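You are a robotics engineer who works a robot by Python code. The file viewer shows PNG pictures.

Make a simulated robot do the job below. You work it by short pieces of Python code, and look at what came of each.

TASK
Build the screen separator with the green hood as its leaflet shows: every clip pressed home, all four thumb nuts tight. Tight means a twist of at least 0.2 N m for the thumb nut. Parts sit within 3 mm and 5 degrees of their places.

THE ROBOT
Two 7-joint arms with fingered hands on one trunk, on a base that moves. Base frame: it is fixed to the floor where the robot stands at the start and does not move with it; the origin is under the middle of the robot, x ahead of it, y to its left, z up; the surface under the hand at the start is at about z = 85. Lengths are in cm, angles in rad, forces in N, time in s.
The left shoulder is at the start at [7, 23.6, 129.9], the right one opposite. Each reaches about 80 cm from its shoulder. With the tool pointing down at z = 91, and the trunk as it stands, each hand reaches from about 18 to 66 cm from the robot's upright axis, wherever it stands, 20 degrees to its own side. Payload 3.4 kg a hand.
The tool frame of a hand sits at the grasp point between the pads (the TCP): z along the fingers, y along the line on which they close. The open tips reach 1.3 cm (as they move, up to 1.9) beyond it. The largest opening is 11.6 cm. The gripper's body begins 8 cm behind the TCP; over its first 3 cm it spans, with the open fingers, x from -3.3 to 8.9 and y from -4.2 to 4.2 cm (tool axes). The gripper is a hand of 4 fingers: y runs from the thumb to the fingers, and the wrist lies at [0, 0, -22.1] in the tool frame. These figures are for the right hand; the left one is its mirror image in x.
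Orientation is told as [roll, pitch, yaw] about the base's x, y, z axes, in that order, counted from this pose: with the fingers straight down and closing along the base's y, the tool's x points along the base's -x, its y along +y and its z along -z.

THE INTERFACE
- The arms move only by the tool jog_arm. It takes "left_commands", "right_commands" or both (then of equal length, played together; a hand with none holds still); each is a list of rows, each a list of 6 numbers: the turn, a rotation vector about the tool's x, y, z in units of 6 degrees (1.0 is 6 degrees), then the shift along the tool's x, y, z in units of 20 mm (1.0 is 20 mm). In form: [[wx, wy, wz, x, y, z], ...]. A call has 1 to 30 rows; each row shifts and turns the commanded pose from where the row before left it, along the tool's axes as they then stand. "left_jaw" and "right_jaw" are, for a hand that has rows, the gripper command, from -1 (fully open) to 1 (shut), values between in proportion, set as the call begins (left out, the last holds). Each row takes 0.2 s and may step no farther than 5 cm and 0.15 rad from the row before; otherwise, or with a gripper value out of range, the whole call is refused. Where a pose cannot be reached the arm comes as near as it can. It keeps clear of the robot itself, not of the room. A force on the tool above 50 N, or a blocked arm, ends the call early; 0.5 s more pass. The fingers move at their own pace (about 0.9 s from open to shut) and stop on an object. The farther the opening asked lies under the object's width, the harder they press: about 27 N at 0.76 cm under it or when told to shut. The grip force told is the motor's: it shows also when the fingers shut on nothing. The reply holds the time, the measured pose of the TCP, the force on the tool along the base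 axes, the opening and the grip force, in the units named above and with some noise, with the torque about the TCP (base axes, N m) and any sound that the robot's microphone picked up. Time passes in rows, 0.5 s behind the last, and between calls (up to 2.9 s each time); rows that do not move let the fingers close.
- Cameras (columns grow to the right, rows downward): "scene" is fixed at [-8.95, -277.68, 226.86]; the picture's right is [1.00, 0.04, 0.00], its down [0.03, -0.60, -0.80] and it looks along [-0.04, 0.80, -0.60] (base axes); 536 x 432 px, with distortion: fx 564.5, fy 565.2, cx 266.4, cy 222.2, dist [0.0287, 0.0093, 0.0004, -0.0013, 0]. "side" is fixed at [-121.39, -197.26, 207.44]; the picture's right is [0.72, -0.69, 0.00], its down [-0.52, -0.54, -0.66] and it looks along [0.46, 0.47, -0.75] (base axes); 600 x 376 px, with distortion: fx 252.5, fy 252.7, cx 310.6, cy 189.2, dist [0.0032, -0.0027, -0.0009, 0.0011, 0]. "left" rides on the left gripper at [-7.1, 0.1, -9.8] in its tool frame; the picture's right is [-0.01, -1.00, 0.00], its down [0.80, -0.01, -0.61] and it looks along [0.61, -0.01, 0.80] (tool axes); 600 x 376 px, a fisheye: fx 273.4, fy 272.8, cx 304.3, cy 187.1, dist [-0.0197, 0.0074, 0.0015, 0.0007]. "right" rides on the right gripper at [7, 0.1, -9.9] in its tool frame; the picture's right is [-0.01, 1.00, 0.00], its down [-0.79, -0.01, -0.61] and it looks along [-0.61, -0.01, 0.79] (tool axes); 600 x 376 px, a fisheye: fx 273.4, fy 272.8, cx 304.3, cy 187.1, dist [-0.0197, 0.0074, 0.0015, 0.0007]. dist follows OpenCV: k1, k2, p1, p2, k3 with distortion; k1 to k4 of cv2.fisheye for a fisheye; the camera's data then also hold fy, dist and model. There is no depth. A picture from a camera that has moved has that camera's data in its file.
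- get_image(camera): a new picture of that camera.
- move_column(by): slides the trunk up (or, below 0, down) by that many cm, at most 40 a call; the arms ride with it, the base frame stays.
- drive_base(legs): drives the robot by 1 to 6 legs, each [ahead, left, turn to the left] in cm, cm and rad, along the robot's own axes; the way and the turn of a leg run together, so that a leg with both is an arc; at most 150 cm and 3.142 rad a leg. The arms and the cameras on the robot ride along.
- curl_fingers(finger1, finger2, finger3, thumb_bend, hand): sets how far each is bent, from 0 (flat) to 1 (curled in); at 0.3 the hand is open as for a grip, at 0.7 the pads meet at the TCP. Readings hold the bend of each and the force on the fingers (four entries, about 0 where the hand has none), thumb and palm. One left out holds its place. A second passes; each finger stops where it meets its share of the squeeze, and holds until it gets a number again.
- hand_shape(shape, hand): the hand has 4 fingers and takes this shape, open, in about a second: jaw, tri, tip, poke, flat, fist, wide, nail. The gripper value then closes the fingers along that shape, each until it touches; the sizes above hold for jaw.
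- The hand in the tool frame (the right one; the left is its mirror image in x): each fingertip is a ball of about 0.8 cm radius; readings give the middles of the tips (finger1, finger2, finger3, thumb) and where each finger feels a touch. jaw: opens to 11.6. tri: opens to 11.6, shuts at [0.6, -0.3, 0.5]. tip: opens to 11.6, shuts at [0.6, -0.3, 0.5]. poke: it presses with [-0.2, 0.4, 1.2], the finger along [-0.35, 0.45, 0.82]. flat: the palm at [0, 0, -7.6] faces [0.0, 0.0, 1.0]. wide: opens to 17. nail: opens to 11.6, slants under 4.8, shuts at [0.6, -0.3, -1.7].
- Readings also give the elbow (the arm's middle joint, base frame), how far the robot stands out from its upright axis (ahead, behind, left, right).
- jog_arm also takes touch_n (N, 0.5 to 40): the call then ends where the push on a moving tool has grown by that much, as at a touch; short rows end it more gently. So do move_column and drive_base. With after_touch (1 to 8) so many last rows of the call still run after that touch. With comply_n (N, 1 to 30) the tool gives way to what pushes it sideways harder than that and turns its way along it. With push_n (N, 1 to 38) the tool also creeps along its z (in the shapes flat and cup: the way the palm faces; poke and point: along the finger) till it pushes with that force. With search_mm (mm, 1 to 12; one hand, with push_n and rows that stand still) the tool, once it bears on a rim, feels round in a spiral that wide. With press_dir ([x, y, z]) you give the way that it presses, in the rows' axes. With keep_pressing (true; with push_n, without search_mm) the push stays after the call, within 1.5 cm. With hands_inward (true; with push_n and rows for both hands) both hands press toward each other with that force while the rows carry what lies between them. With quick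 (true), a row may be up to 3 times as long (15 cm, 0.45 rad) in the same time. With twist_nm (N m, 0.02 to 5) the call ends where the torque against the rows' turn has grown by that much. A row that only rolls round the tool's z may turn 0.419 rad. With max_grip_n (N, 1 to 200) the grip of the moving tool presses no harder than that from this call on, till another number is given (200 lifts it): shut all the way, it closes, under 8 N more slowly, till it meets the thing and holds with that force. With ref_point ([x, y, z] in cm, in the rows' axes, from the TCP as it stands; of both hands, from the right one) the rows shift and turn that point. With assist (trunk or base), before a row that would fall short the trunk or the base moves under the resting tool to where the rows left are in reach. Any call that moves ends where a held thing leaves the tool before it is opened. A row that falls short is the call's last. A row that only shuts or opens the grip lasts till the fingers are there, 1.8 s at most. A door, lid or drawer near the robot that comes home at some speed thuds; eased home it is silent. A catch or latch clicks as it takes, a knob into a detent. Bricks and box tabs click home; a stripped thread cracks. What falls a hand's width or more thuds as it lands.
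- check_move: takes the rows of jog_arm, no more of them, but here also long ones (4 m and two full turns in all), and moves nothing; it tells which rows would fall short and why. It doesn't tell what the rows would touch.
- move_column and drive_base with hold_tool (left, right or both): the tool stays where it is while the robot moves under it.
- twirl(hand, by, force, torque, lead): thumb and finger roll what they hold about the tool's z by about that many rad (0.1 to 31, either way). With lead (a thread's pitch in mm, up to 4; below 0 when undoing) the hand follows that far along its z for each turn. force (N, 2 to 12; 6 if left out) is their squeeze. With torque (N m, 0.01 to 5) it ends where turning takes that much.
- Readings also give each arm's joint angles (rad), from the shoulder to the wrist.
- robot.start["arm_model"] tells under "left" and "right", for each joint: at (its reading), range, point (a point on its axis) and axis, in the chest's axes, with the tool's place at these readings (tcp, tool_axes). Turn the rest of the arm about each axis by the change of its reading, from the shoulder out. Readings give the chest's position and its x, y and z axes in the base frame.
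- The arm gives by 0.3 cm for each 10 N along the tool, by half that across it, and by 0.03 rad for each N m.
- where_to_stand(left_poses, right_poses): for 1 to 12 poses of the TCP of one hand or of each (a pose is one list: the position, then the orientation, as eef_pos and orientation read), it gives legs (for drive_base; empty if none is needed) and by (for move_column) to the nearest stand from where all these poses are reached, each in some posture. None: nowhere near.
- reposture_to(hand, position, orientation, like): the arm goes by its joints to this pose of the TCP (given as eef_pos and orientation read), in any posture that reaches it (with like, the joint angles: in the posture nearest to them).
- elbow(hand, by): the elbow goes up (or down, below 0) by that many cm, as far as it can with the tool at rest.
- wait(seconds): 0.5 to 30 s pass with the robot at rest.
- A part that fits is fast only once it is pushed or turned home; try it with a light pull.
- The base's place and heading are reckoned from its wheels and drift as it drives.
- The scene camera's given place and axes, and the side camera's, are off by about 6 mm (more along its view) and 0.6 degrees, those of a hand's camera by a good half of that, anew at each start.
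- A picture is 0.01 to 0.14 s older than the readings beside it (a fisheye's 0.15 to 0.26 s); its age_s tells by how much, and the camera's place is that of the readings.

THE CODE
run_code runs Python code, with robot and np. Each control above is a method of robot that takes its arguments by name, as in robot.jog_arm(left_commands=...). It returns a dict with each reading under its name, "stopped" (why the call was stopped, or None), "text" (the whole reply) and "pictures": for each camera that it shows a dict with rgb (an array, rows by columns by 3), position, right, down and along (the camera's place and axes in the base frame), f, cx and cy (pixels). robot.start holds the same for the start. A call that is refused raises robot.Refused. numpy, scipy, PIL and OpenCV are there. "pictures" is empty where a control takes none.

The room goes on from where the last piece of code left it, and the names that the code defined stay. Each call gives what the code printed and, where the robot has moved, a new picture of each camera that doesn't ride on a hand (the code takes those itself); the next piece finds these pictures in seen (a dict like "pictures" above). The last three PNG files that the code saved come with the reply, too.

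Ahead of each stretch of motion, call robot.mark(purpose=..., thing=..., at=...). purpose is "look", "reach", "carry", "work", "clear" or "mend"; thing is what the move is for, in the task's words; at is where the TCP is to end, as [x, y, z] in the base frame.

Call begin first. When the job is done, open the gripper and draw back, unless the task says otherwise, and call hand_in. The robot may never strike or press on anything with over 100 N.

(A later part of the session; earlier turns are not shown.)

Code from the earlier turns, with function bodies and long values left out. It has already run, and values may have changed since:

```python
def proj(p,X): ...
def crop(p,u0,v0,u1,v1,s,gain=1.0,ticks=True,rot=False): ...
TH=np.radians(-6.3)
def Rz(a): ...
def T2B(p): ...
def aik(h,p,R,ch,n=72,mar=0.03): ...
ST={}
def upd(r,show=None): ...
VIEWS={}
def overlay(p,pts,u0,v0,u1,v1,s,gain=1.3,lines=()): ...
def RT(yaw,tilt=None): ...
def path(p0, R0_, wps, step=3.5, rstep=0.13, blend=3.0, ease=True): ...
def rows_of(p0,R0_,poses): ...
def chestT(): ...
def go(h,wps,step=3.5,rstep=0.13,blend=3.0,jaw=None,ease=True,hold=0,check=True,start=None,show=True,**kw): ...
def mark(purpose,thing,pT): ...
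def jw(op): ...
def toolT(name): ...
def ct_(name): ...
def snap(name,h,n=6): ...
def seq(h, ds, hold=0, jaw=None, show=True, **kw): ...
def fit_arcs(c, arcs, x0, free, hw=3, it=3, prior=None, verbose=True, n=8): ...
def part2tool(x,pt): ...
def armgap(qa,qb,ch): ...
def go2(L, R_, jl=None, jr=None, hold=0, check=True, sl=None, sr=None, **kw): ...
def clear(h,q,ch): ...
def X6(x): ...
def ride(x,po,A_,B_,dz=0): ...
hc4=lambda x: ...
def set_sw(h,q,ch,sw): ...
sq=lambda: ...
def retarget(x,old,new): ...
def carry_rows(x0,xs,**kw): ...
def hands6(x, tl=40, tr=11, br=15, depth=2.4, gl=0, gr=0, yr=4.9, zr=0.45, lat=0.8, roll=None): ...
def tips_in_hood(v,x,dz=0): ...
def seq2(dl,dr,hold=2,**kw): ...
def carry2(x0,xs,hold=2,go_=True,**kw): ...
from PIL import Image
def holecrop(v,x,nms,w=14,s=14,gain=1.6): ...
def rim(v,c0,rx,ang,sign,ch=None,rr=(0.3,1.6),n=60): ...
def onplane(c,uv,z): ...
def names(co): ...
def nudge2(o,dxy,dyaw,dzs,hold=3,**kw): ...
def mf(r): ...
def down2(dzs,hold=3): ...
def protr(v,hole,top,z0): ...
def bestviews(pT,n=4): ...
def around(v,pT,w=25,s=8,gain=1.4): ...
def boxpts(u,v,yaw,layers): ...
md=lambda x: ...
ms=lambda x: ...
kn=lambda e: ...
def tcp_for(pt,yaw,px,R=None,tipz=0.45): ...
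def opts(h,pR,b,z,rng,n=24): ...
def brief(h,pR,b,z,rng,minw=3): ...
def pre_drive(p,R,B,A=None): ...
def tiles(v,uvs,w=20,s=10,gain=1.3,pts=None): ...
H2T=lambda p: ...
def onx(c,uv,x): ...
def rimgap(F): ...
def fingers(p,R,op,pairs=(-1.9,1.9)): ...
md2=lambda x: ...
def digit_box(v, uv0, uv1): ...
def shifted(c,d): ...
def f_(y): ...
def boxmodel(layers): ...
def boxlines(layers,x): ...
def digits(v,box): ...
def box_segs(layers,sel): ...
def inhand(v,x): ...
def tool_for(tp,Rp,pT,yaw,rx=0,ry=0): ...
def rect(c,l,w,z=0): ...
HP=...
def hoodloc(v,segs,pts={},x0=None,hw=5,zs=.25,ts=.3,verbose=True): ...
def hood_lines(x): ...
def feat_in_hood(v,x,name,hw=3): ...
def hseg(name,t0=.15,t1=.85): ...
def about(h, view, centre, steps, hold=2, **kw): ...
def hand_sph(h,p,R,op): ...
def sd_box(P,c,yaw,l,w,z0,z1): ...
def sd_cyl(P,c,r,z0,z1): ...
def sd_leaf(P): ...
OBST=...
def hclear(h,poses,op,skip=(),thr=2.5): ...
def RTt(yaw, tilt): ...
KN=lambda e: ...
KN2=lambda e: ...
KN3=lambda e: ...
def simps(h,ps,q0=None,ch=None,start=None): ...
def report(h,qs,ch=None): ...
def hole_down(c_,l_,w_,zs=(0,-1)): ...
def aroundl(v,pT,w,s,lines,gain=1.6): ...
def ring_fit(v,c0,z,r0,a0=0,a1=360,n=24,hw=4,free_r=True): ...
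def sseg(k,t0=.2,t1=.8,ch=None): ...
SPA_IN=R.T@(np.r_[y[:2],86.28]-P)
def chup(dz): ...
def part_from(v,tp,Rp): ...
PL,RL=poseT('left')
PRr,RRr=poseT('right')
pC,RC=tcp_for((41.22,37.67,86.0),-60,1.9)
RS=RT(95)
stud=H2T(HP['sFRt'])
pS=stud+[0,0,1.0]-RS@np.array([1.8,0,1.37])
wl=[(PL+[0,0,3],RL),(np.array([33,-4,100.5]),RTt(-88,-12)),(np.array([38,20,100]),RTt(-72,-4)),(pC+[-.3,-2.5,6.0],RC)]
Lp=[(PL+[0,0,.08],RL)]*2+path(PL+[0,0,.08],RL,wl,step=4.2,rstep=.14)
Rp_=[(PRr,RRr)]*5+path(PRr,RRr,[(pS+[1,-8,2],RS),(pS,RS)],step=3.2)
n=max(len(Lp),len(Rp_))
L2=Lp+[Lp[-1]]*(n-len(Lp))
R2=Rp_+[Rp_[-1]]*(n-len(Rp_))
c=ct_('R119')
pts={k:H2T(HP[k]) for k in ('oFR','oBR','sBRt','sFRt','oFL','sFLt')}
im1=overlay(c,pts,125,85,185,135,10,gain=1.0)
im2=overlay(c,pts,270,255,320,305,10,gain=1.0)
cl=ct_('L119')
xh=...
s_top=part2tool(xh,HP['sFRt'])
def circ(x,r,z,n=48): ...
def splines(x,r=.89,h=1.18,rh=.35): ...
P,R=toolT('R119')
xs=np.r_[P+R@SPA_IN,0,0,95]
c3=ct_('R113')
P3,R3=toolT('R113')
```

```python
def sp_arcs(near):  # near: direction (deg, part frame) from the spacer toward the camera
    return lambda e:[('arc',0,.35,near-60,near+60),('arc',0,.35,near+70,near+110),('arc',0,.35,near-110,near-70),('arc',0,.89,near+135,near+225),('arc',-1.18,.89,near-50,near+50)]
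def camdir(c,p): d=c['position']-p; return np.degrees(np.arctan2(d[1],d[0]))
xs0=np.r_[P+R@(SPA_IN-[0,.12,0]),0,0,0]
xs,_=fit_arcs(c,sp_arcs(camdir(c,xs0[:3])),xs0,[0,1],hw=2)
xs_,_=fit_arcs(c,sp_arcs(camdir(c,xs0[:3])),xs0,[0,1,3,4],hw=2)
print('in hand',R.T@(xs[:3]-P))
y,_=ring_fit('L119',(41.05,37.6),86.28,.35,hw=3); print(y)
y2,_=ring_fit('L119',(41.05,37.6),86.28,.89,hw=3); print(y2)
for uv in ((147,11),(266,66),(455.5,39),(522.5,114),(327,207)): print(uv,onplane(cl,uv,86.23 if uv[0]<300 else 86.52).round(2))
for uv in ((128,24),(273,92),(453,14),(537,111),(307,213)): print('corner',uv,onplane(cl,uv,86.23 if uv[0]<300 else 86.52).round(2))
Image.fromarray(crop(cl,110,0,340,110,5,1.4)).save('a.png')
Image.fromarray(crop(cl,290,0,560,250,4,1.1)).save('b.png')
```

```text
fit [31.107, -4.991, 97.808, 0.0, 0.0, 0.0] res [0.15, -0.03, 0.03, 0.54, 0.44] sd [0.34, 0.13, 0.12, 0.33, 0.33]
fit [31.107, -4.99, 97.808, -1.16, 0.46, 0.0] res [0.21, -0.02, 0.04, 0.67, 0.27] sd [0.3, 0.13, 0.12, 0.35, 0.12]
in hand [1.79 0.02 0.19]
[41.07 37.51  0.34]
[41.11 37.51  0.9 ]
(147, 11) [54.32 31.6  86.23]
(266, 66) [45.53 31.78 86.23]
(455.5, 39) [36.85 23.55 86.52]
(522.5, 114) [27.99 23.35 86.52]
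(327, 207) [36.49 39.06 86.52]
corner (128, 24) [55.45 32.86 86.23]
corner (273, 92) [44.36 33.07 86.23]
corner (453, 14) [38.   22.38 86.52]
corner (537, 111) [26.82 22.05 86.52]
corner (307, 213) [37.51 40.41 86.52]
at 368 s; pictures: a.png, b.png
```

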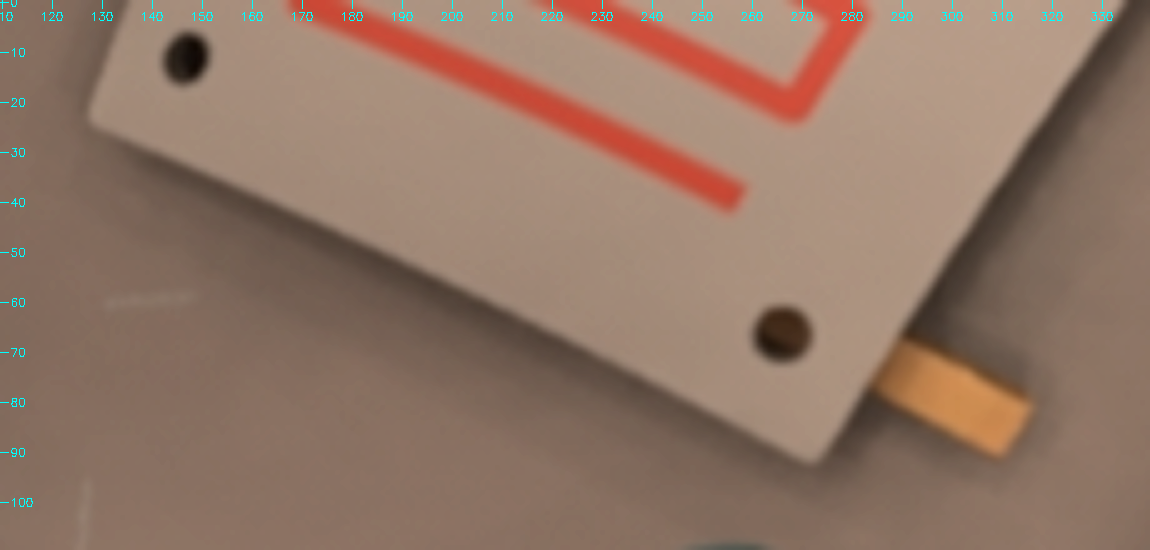

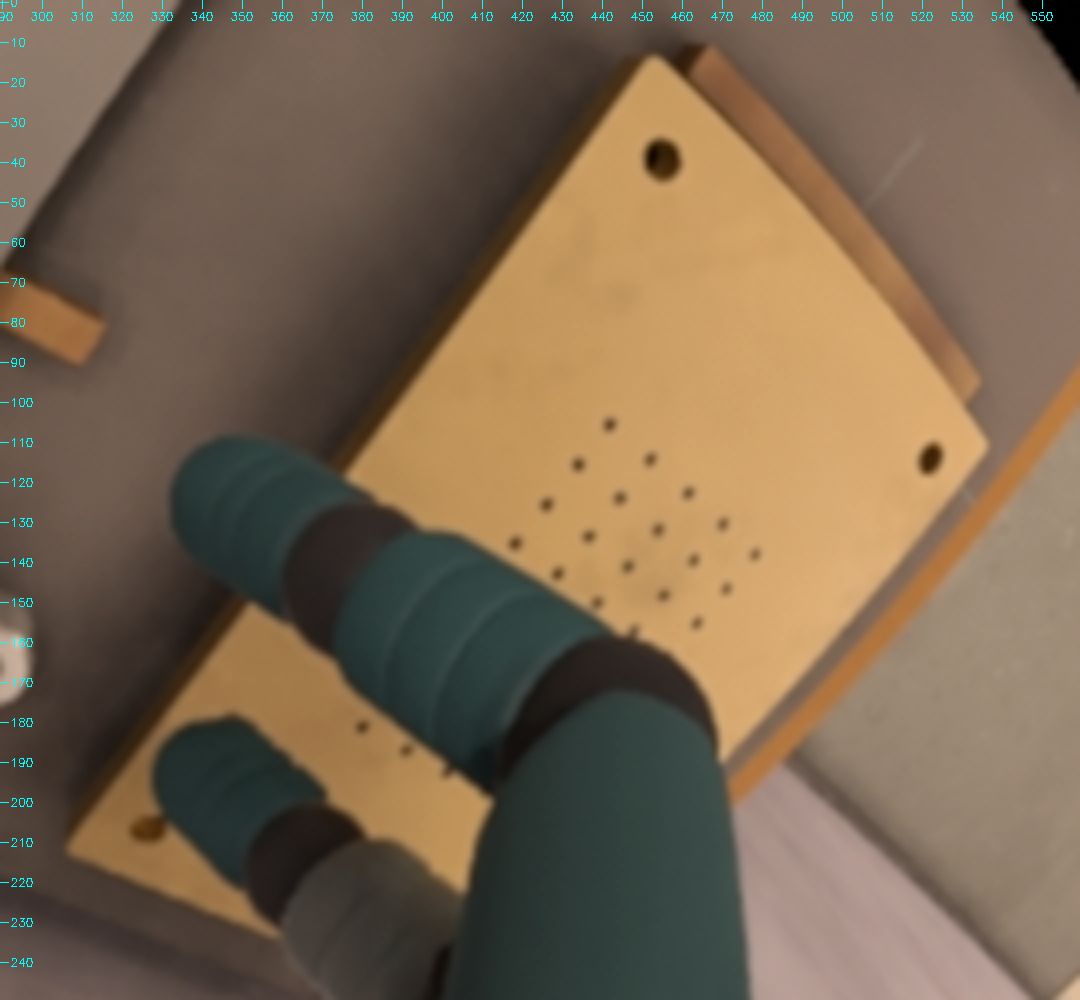

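```python
OBST['gold']=('b',(32.25,31.2),91.4,18,11.3,85,86.6); OBST['heat']=('b',(49.8,24.0),88.8,18,11.3,85,86.3); OBST['spC']=('c',(41.09,37.51),1,85,86.3)
d=s_top+[0,0,1.18+.28]-xs[:3]; print(d)
PL,RL=toolT('L119'); PR,RRr=toolT('R119')
pC,RC=tcp_for((41.09,37.51,85.97),-60,1.88)
Lp=path(PL,RL,[(pC+[0,0,3.6],RC),(pC+[0,0,1.6],RC)],step=2.0,blend=1.5); n=len(Lp); print(n)
Rp_=[(PR+d*min(1,(i+1)/3),RRr) for i in range(n)]
print(hclear('left',Lp+[(pC,RC)],2.5,skip=('spC',)))
mark('reach','second spacer',pC)
r=go2(Lp,Rp_,hold=2,sl=(PL,RL),sr=(PR,RRr))
snap('L120','left'); snap('R120','right')
c=ct_('R120'); P,R=toolT('R120'); xs0=np.r_[P+R@[1.79,.02,.19],0,0,0]
xs,_=fit_arcs(c,sp_arcs(camdir(c,xs0[:3])),xs0,[0,1],hw=2)
pts={k:part2tool(xh,HP[k]) for k in ('oFR','oBR','sBRt','sFRt','oFL','sFLt')}
print({k:proj(c,p).round(1).tolist() for k,p in pts.items()})
Image.fromarray(overlay(c,pts,270,85,340,180,10,gain=1.0,lines=splines(xs)+[circ(np.r_[s_top,0,0,0],.3,-1.2),circ(np.r_[s_top,0,0,0],.3,0)])).save('a.png')
im1=overlay(c,pts,118,90,178,140,10,gain=1.0); im2=overlay(c,pts,270,260,320,310,10,gain=1.0)
Image.fromarray(np.hstack([im1,im2])).save('b.png')
y,_=ring_fit('L120',(41.09,37.51),86.28,.35,hw=3); print(y)
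y2,_=ring_fit('L120',(41.09,37.51),86.28,.89,hw=3); print(y2)
Image.fromarray(ct_('L120')['rgb']).resize((1200,752)).save('c.png')
```

```text
[ 0.02 -0.23 -0.61]
4
{'table': 0.09, 'wall': 2.1, 'gold': 0.27, 'heat': 1.36}
left t 369.6 T [41.99 35.97 88.06] rpyT [  0.    -0.17 -59.88] F [-0.15  0.38 -0.4 ] M [ 0.04 -0.01  0.  ] open 2.48 gf 0.0 ff [0.0, 0.0, 0.0, 0.0, 0.1, 0.1]
    q [-0.13  0.5   0.12  1.57  0.51 -1.5   0.42] sw 141 elbT [ 11.92  30.85 115.02] {'leaf': (19.1, 'cam'), 'wallL': (1.5, 'knuckle'), 'wallB': (41.0, 'cam'), 'stud': (16.6, 'cam')} chestT [  5.39  -5.67 138.89] hd 0.2
right t 369.6 T [30.97 -3.42 97.31] rpyT [ 0.   -0.23 94.99] F [ 0.42 -0.15 -0.2 ] M [-0.01  0.03 -0.03] open 1.29 gf 27.1 ff [24.9, 0.0, 0.0, 0.1, 24.9, 0.0]
    q [ 1.01  0.26 -1.77  1.96 -2.21  1.48  1.7 ] sw 110 elbT [ 34.82 -33.48 123.92] {'leaf': (22.5, 'knuckle'), 'wallL': (42.0, 'hand'), 'wallB': (48.6, 'elbow'), 'stud': (1.6, 'tip')} chestT [  5.39  -5.67 138.89] hd 0.2
     ['left_mean force: [0.4, 0.53, -0.05]', 'right_mean force: [0.06, -0.14, 0.35]', 'right_touch: [[1.88, 0.95, 0.28], -, -, [1.84, -0.81, 0.22]]', "left joints allow a turn about the tool's z of: [3.84, -3.316]", "right joints allow a turn about the tool's z of: [1.745, -4.887]", 'stops so far: 1']
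fit [31.057, -5.254, 97.155, 0.0, 0.0, 0.0] res [0.11, -0.01, -0.03, 0.71, 0.51] sd [0.36, 0.14, 0.16, 0.15, 0.19]
{'oFR': [300.7, 107.5], 'oBR': [159.8, 106.4], 'sBRt': [130.7, 133.1], 'sFRt': [301.4, 135.8], 'oFL': [290.0, 270.1], 'sFLt': [289.3, 304.6]}
[41.2  37.46  0.35]
[41.2  37.46  0.9 ]
at 370 s; pictures: scene, side, a.png, b.png, c.png
```

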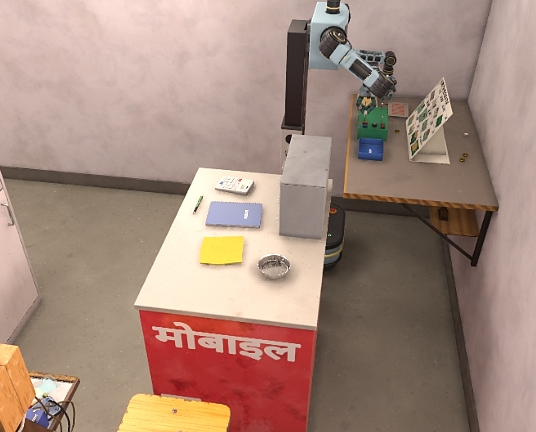

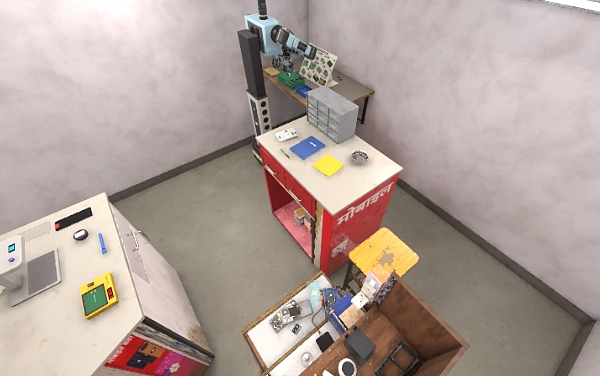

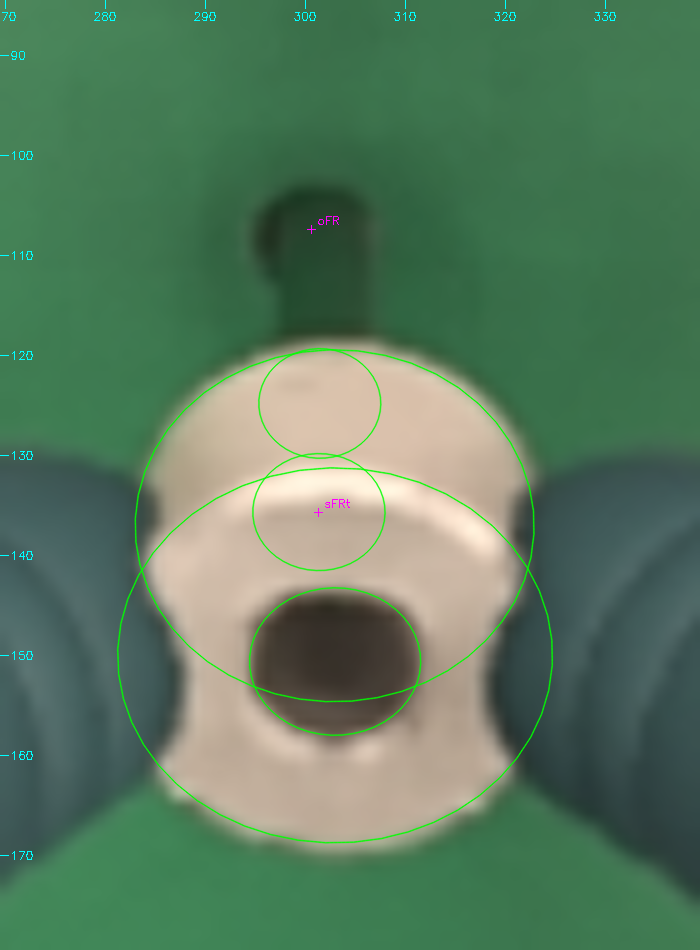

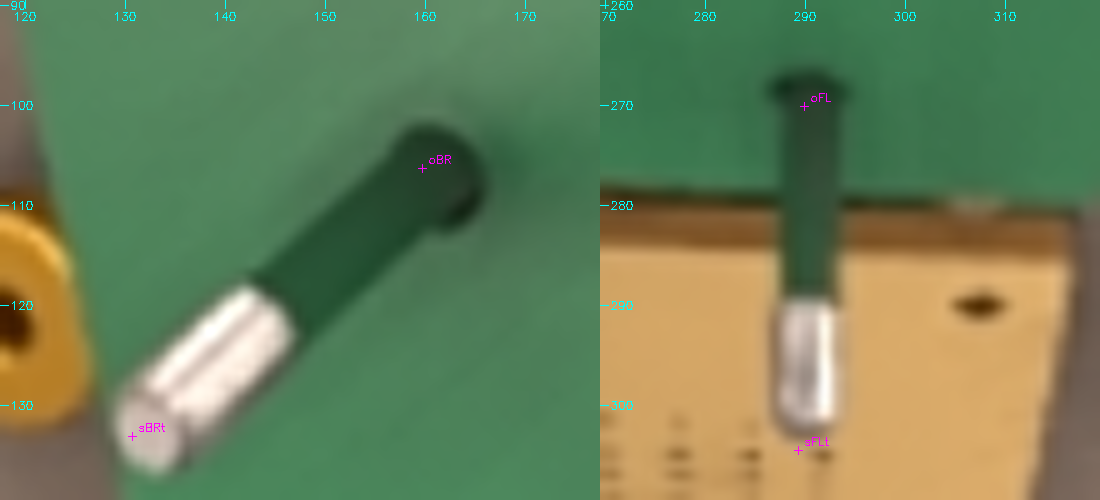

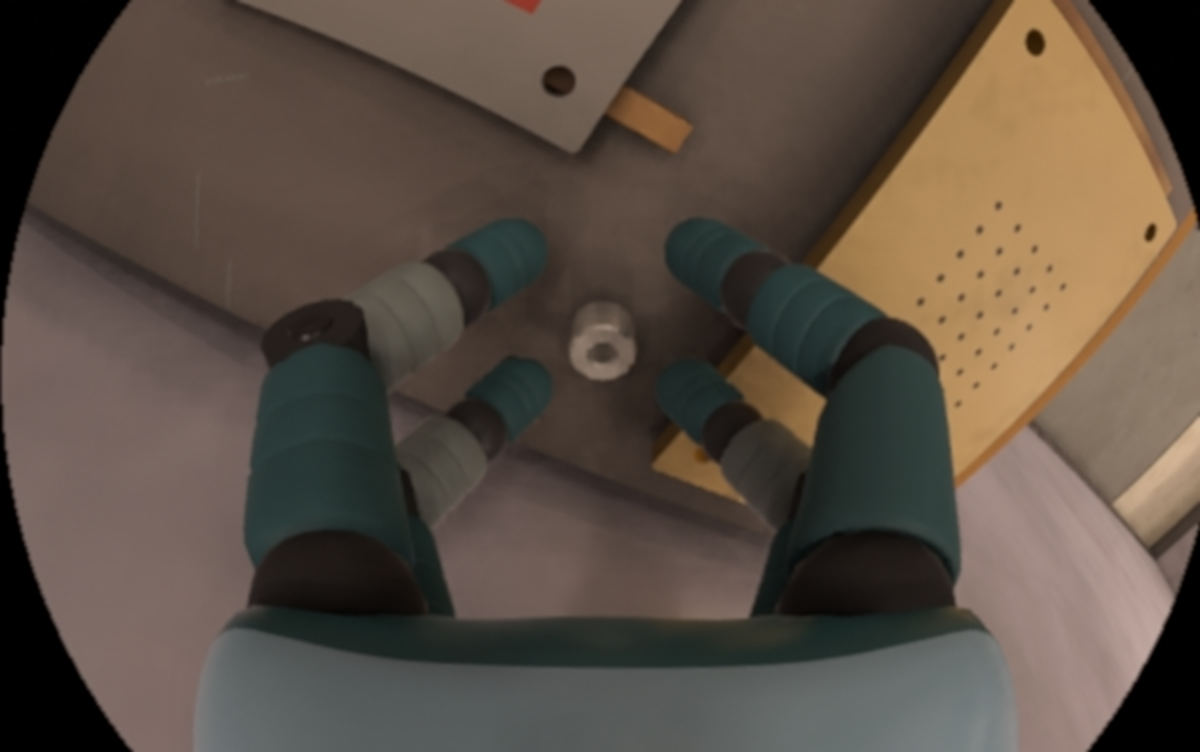

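```python
mark('carry','first spacer',P-[0,0,3.95])
r=seq('right',[(0.02,0.04,-.1),(0,0,-.15),(0,0,-.15),(0,0,-.2),(0,0,-.3)]+[(0,0,-.45)]*6+[(0,0,-.25),(0,0,-.2),(0,0,-.15),(0,0,-.15),(0,0,-.1)],hold=1,touch_n=3)
snap('R121','right'); c=ct_('R121'); P,R=toolT('R121'); print(P)
Image.fromarray(c['rgb']).resize((1200,752)).save('a.png')
```

```text
right t 373.1 T [30.97 -3.39 93.41] rpyT [ 0.   -0.17 94.99] F [-0.58  0.63 -0.2 ] M [ 0.02 -0.01 -0.01] open 1.3 gf 27.3 ff [25.6, 0.1, 0.0, 0.1, 25.4, 0.0]
    q [ 0.95  0.24 -1.82  1.85 -2.27  1.4   1.67] sw 110 elbT [ 33.87 -33.04 122.32] {'leaf': (20.5, 'knuckle'), 'wallL': (41.9, 'hand'), 'wallB': (49.5, 'elbow'), 'stud': (1.1, 'tip')} chestT [  5.39  -5.64 138.88] hd 0.2
    STOPPED: stopped in row 15 (right hand): the force on the tool changed by as much as was asked; the commanded pose now lies on the row's line, as far along as the tool got
     ['right_touch: [[1.89, 0.9, 0.29], -, -, [1.67, -0.78, 0.31]]', "right joints allow a turn about the tool's z of: [1.745, -5.061]", 'stops so far: 1', "stopped in row 15 (right hand): the force on the tool changed by as much as was asked; the commanded pose now lies on the row's line, as far along as the tool got"]
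[30.97 -3.42 93.42]
at 373 s; pictures: scene, side, a.png
```

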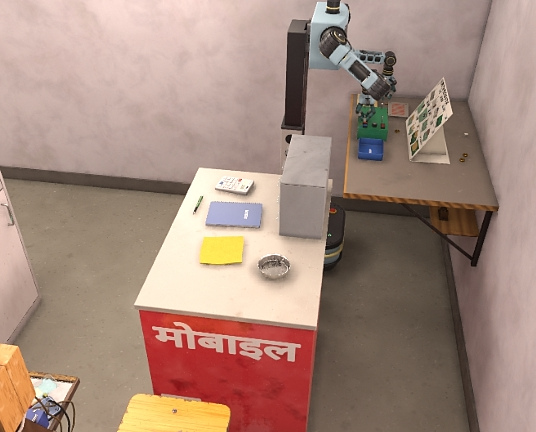

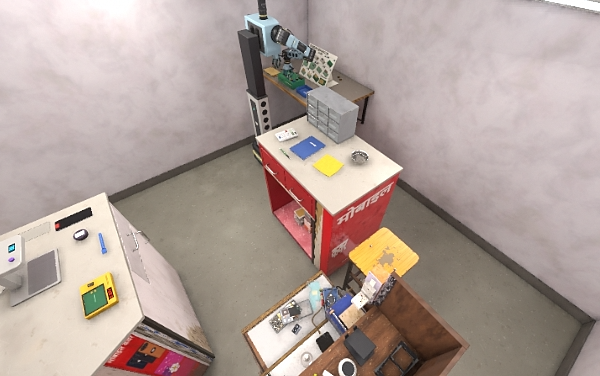

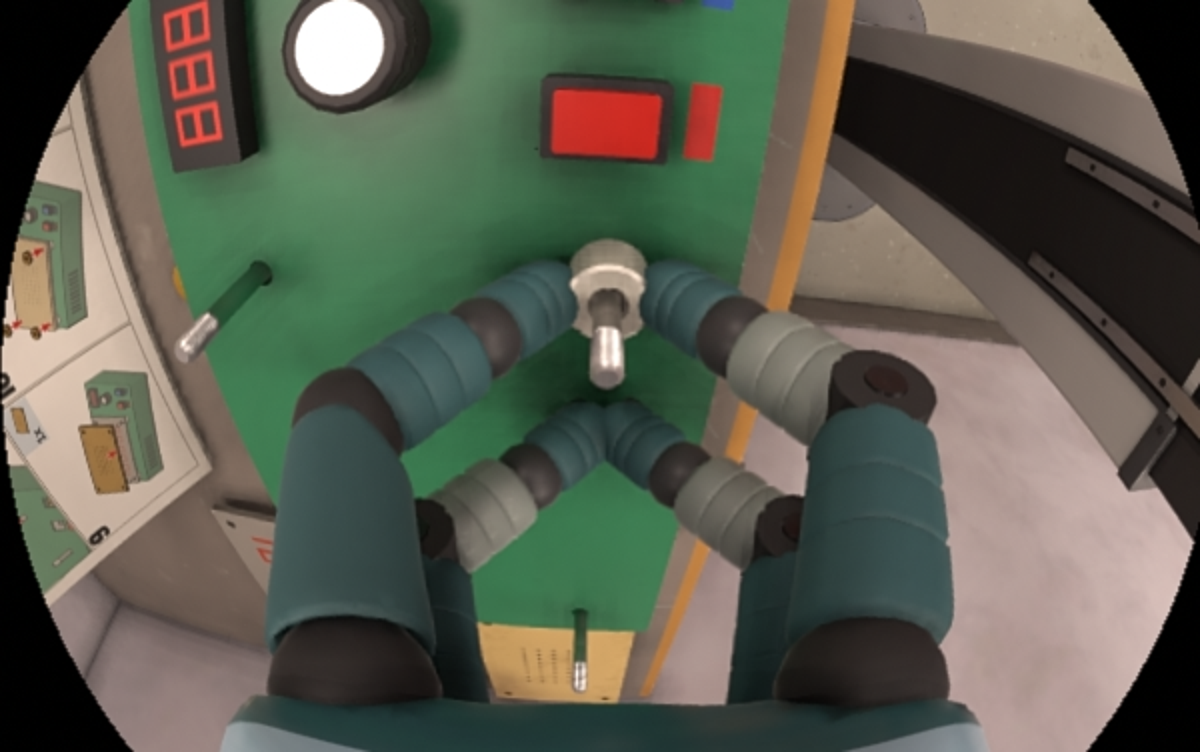

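```python
OBST['spFR']=('c',H2T(HP['oFR'])[:2],.9,92,93.25)
PL,RL=toolT('L120'); PR,RRr=toolT('R121')
pC,RC=tcp_for((41.2,37.46,85.98),-60,1.88)
# plan for the right hand: next, the spacer by the hood's end
RB_=RTt(270,-10); pB,_=tcp_for((34.4,13.14,86.0),0,-1.9,R=RB_); print(pB)
wr=[(PR+[0,0,5.5],RRr),(np.array([33,6,100.5]),RT(185)),(pB+[0,2.0,11.5],RB_),(pB+[0,1.2,7],RB_),(pB,RB_)]
Rp_=path(PR,RRr,wr,step=3.5,rstep=.14); print(len(Rp_))
qr=simps('right',Rp_,start=(PR,RRr)); report('right',qr); qL=np.array(ST['left_joint angles'])
print([armgap(qL,q,chestT())[0] for q in qr]); print(hclear('right',Rp_[3:],2.5,skip=('spB',)))
for t in (-8,-10,-12,-14):
    Rt=RTt(270,t); p_,_=tcp_for((34.4,13.14,86.0),0,-1.9,R=Rt); F=fingers(p_,Rt,2.5,pairs=(-1.9,)); print(t,sd_box(F,*OBST['hood'][1:]).reshape(2,-1).min(0).round(2), hclear('right',[(p_,Rt)],2.5,skip=('spB',)))
```

```text
[34.4  15.09 86.11]
28
right [0.82, -0.38, -1.46, 0.91, -2.39, 1.6, -1.83] sw 130 {'wallL': (18.1, 'cam'), 'leaf': (13.3, 'knuckle')} margin 0.02 j2 minq2 -0.38 minq4 0.91
[24.8, 23.4, 22.6, 22.0, 21.5, 21.0, 20.5, 20.0, 19.6, 19.2, 18.7, 18.2, 17.6, 16.9, 16.1, 14.1, 12.2, 10.6, 9.2, 8.4, 7.2, 6.2, 5.8, 5.2, 8.2, 8.3, 7.2, 6.8]
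{'table': -0.54, 'hood': 0.17, 'sFL': 1.89, 'sFR': 2.32, 'sBL': 2.05}
-8 [0.17 0.19 0.21 0.23 0.24 0.24 0.27 0.3  0.33 0.36 0.36 0.48 0.6  1.08 1.85] {'table': -0.41, 'hood': 0.17, 'sFL': 1.82, 'sBL': 1.91}
-10 [0.17 0.2  0.23 0.26 0.29 0.29 0.34 0.4  0.45 0.51 0.51 0.66 0.82 1.28 2.02] {'table': -0.54, 'hood': 0.17, 'sFL': 1.89, 'sBL': 2.05}
-12 [0.17 0.21 0.25 0.29 0.33 0.33 0.41 0.49 0.57 0.65 0.65 0.84 1.03 1.48 2.2 ] {'table': -0.67, 'hood': 0.17, 'sFL': 1.96, 'sBL': 2.19}
-14 [0.17 0.22 0.27 0.33 0.38 0.38 0.48 0.58 0.69 0.79 0.79 1.01 1.24 1.68 2.39] {'table': -0.8, 'hood': 0.17, 'sFL': 2.0, 'sBL': 2.33}
at 373 s; pictures: none, as the robot has not moved
```

```python
c_=robot.check_move(right_commands=rows_of(PR,RRr,Rp_)); print(c_['text'][:800])
ss=aik('right',T2B(pB),Rz(TH)@RB_,chestT(),n=36)
for s,q in ss: print(round(s),q.round(2).tolist(),armgap(qL,q,chestT()),clear('right',q,chestT())['stud'])
```

```text
right hand would fall short: row 19, 20, 21, 22, 23, 24, 25, 26, 27, 28 (row 19: the arm would meet the robot's body; short by 0.8 cm and 0.105 rad; no clear posture reaches the last pose from here; it does with the base 7.1 cm ahead and 7.1 to the left and the trunk moved by -15.0; with assist the robot looks for a place from which the rows are in reach)
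right fingertips at the last pose, as now bent (base frame): [[37.3, 13.3, 85.4], [35.9, 9.8, 86.3], [35.0, 9.9, 86.3], [34.8, 13.6, 85.4]]
at 373 s; pictures: scene, side
```

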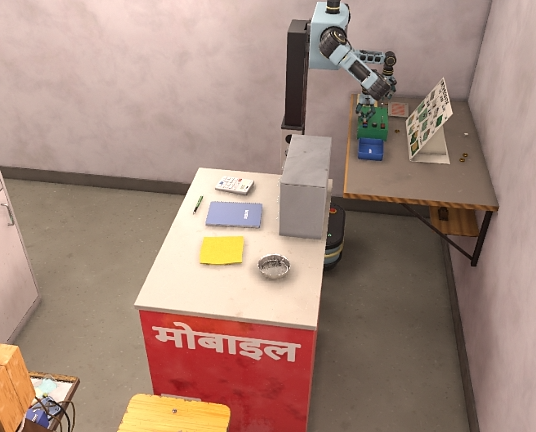

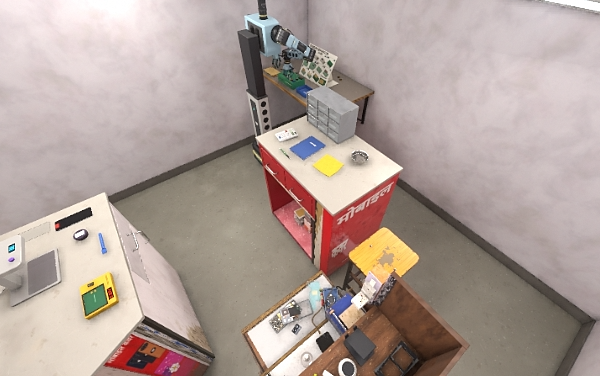

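```python
wr=[(PR+[0,0,4.5],RRr),(np.array([36,-17,102]),RT(110))]
Rp_=[(PR,RRr)]*2+path(PR,RRr,wr,step=3.2,blend=2.0); n=len(Rp_); print(n, hclear('right',Rp_[2:],2.6,skip=('spFR',)))
fr=np.minimum(1,np.array([.15,.4,.65,.85,1]+[1]*(n-5)))
Lp=[(PL+(pC-PL)*f,RC) for f in fr]
mark('reach','second spacer',pC)
r=go2(Lp,Rp_,jr=jw(2.7),hold=0,sl=(PL,RL),sr=(PR,RRr))
snap('L122','left'); snap('R122','right')
y,_=ring_fit('L122',(41.2,37.46),86.28,.35,hw=3); print(y)
y2,_=ring_fit('L122',(41.2,37.46),86.28,.89,hw=3); print(y2)
P,R=toolT('L122'); print(R.T@(np.r_[y2[:2],86.28]-P), VIEWS['L122']['tips'])
Image.fromarray(around('L122',(41.2,37.46,86.28),60,8,gain=1.2)).save('a.png')
Image.fromarray(ct_('R122')['rgb']).resize((1200,752)).save('b.png')
```

```text
10 {'hood': 1.55, 'red': 2.22, 'sFR': 0.9}
left t 375.8 T [42.   35.81 86.26] rpyT [  0.    -0.17 -59.88] F [-0.6  -0.07  0.6 ] M [-0.    0.03  0.  ] open 2.5 gf 0.1 ff [0.0, 0.0, 0.1, 0.0, 0.6, 0.0]
    q [-0.11  0.49  0.1   1.51  0.5  -1.45  0.41] sw 141 elbT [ 12.45  30.64 114.38] {'leaf': (18.3, 'cam'), 'wallL': (1.8, 'knuckle'), 'wallB': (40.9, 'cam'), 'stud': (16.1, 'cam')} chestT [  5.39  -5.73 138.89] hd 0.2
right t 375.8 T [ 36.02 -16.97 102.13] rpyT [ -0.11   0.23 110.  ] F [0.97 0.32 0.2 ] M [-0.01 -0.02 -0.01] open 2.65 gf 0.0 ff [0.0, 0.1, 0.0, 0.0, 0.1, 0.1]
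    q [ 1.19  0.78 -1.74  2.24 -2.06  1.42  1.18] sw 97 elbT [ 31.75 -46.7  130.28] {'leaf': (20.4, 'knuckle'), 'wallL': (55.1, 'knuckle'), 'wallB': (47.7, 'knuckle'), 'stud': (10.4, 'tip')} chestT [  5.39  -5.73 138.89] hd 0.2
     ['left_touch: [-, -, -, [-1.31, -2.2, 1.39]]', "left joints allow a turn about the tool's z of: [3.84, -3.316]", "right joints allow a turn about the tool's z of: [1.92, -4.363]", 'stops so far: 1']
[41.04 37.5   0.35]
[41.07 37.49  0.89]
[1.96 0.02 0.  ] [[-1.89  1.96  0.49]
 [ 1.91  2.09  0.5 ]
 [ 1.9  -2.07  0.52]
 [-1.95 -1.98  0.44]]
at 376 s; pictures: scene, side, a.png, b.png
```

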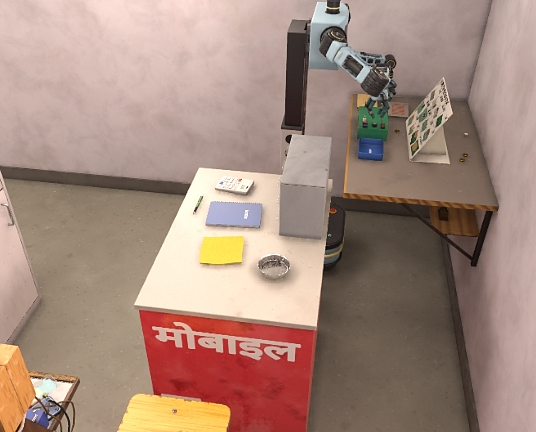

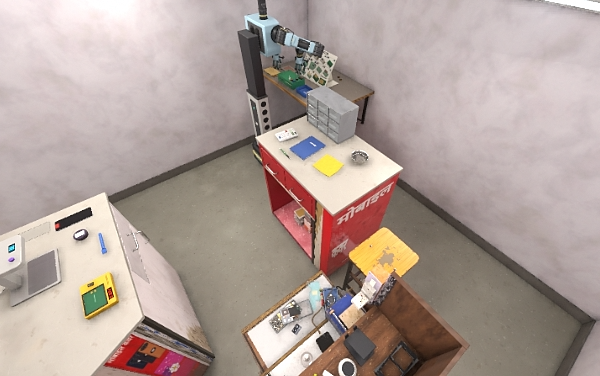

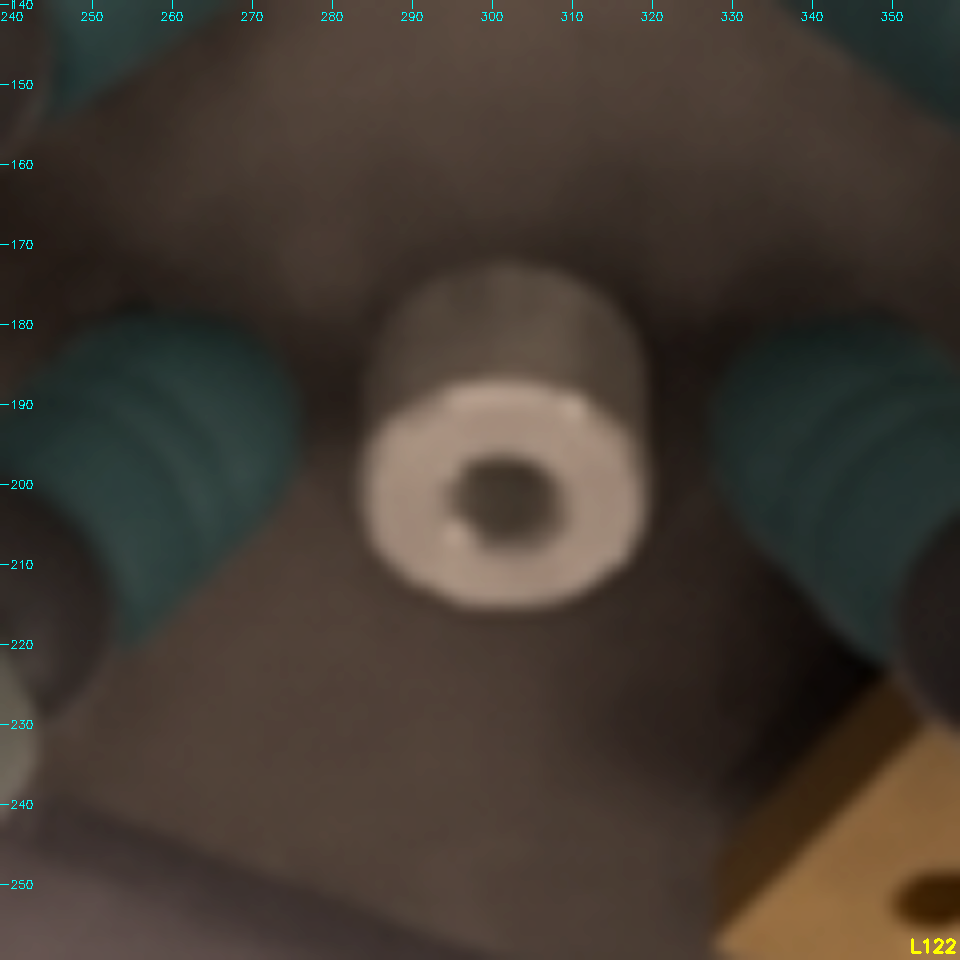

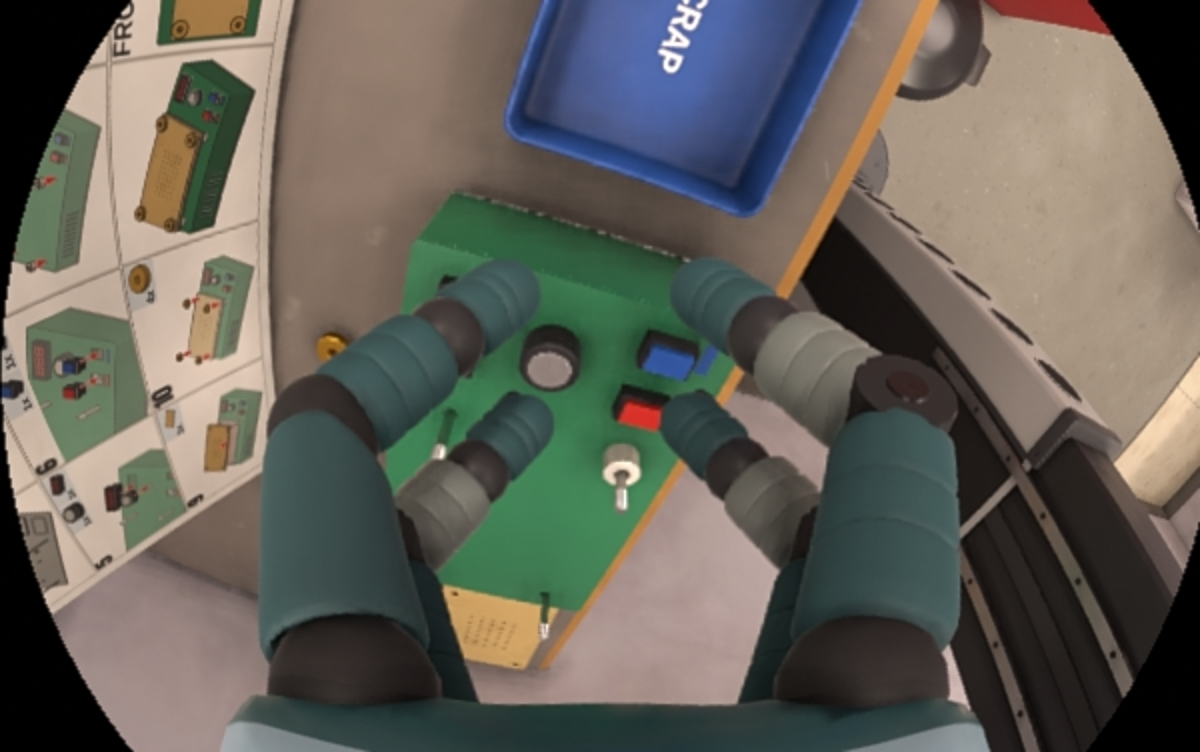

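```python
r=upd(robot.jog_arm(left_commands=[[0,0,0,.06,0,-.015]]+[[0]*6]*2,left_jaw=1-2*0.62/17,max_grip_n=27),'left'); print(ST['left_fingertips'])
snap('L123','left'); c=ct_('L123'); P,R=toolT('L123')
xs0=np.r_[P+R@[1.95,0,.15],0,0,0]
def sp_arcs(near,r=.9,h=1.2): return lambda e:[('arc',0,.35,near-60,near+60),('arc',0,.35,near+70,near+110),('arc',0,.35,near-110,near-70),('arc',0,r,near+135,near+225),('arc',-h,r,near-50,near+50)]
xs,_=fit_arcs(c,sp_arcs(camdir(c,xs0[:3])),xs0,[0,1],hw=3); print(R.T@(xs[:3]-P)); SPC_IN=R.T@(xs[:3]-P)
xs2,_=fit_arcs(c,sp_arcs(camdir(c,xs0[:3])),xs,[0,1,2],hw=2); print(R.T@(xs2[:3]-P))
Image.fromarray(overlay(c,{},265,160,340,230,12,gain=1.2,lines=splines(xs,.9,1.2))).save('a.png')
```

```text
left t 376.9 T [42.06 35.94 86.35] rpyT [  0.    -0.06 -59.88] F [-0.5  -0.06 -1.  ] M [ 0.    0.   -0.01] open 1.25 gf 22.2 ff [0.0, 20.0, 20.0, 0.0, 0.1, 0.1]
    q [-0.11  0.49  0.1   1.51  0.5  -1.45  0.41] sw 141 elbT [ 12.3   30.99 114.78] {'leaf': (18.3, 'cam'), 'wallL': (1.6, 'knuckle'), 'wallB': (40.8, 'cam'), 'stud': (16.3, 'cam')} chestT [  5.51  -5.63 138.83] hd 0.2
     ['left_mean force: [-0.15, 0.22, 0.0]', 'left_touch: [-, [1.89, 0.98, 0.42], [1.87, -0.71, 0.41], -]', 'right_mean force: [-0.1, 0.07, -0.44]', "left joints allow a turn about the tool's z of: [3.84, -3.316]", 'stops so far: 1']
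[[-1.88, 0.4, 0.04], [1.87, 1.38, 0.43], [1.95, -1.23, 0.37], [-1.87, -0.68, 0.08]]
fit [41.22, 37.815, 86.226, 0.0, 0.0, 0.0] res [-0.15, -0.05, -0.16, 0.34, 0.64] sd [0.18, 0.17, 0.05, 0.2, 0.3]
[2.07 0.18 0.15]
fit [41.319, 37.663, 86.452, 0.0, 0.0, 0.0] res [-0.11, 0.03, -0.32, -0.05, 0.14] sd [0.21, 0.11, 0.12, 0.27, 0.4]
[ 1.89  0.19 -0.08]
at 377 s; pictures: scene, side, a.png
```

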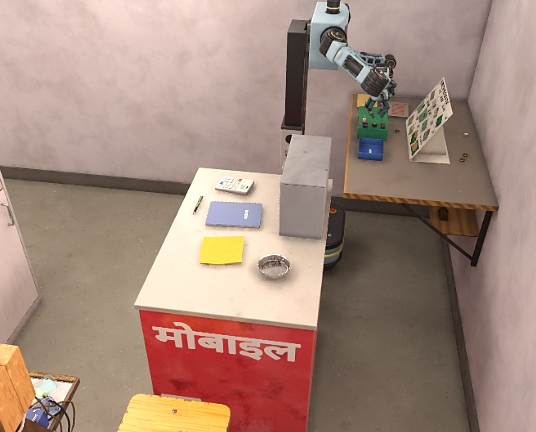

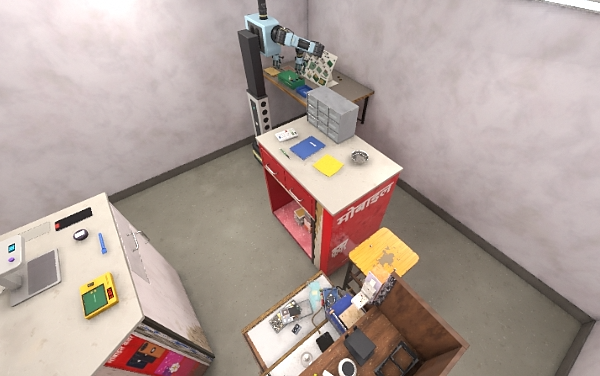

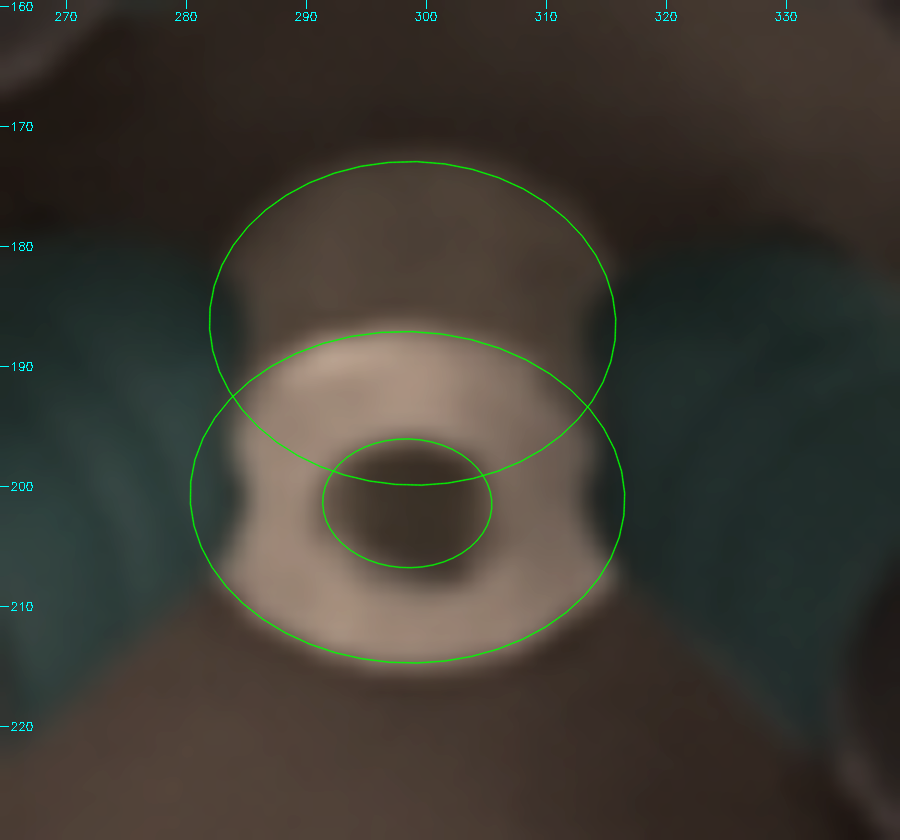

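```python
OBST.pop('spC',None)
SPC_IN=np.array([1.97,.1,.03])
RS=RT(-70); stud=H2T(HP['sBLt']); pS=stud+[0,0,1.2+1.0]-RS@SPC_IN
wl=[(P+[0,-.3,4],R),(np.array([41.5,26,97.5]),RT(-63)),(pS+[0,4,1.2],RS),(pS,RS)]
Lp=path(P,R,wl,step=3.5); ql=simps('left',Lp,start=(P,R)); report('left',ql); print(hclear('left',Lp[2:],1.3), min(armgap(q,np.array(ST['right_joint angles']),chestT()) for q in ql))
mark('carry','second spacer',pS-[0,0,4.7])
r=go('left',wl,step=3.5,hold=2,start=(P,R))
snap('L124','left'); c=ct_('L124'); P,R=toolT('L124')
pts={k:H2T(HP[k]) for k in ('oBL','sBLt','oFL','sFLt','sFRt','sBRt','oBR')}
print({k:proj(c,p).round(1).tolist() for k,p in pts.items()})
Image.fromarray(c['rgb']).resize((1200,752)).save('a.png')
xs0=np.r_[P+R@SPC_IN,0,0,0]
Image.fromarray(overlay(c,pts,265,125,340,225,9,gain=1.3,lines=splines(xs0,.9,1.2))).save('b.png')
```

```text
left [-0.01, 0.22, -0.44, 2.05, 0.21, -1.94, 0.88] sw 167 {'wallL': (1.7, 'knuckle'), 'leaf': (14.5, 'knuckle')} margin 0.06 j6 minq2 0.22 minq4 1.57
{'sBL': 1.25} (10.3, 'cam', 'knuckle')
left t 380.8 T [40.17  8.42 98.  ] rpyT [ -0.17   0.06 -70.08] F [-0.03 -0.61  1.  ] M [-0.05  0.    0.  ] open 1.24 gf 22.2 ff [0.0, 19.9, 19.9, 0.0, 0.1, 0.0]
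    q [-0.02  0.22 -0.44  2.06  0.21 -1.94  0.87] sw 167 elbT [ 14.45  22.13 111.94] {'leaf': (14.7, 'knuckle'), 'wallL': (14.0, 'elbow'), 'wallB': (43.5, 'knuckle'), 'stud': (1.7, 'tip')} chestT [  5.49  -5.94 138.92] hd 0.2
     ['left_mean force: [0.15, -0.47, -0.19]', 'left_touch: [-, [1.87, 1.11, 0.4], [1.8, -0.68, 0.44], -]', 'right_mean force: [0.19, -0.06, 0.03]', "left joints allow a turn about the tool's z of: [4.538, -1.222]", 'stops so far: 1']
{'oBL': [297.9, 145.6], 'sBLt': [297.3, 177.5], 'oFL': [405.9, 182.2], 'sFLt': [421.4, 214.8], 'sFRt': [544.8, 12.0], 'sBRt': [417.8, -90.4], 'oBR': [393.3, -72.0]}
at 381 s; pictures: scene, side, a.png, b.png
```

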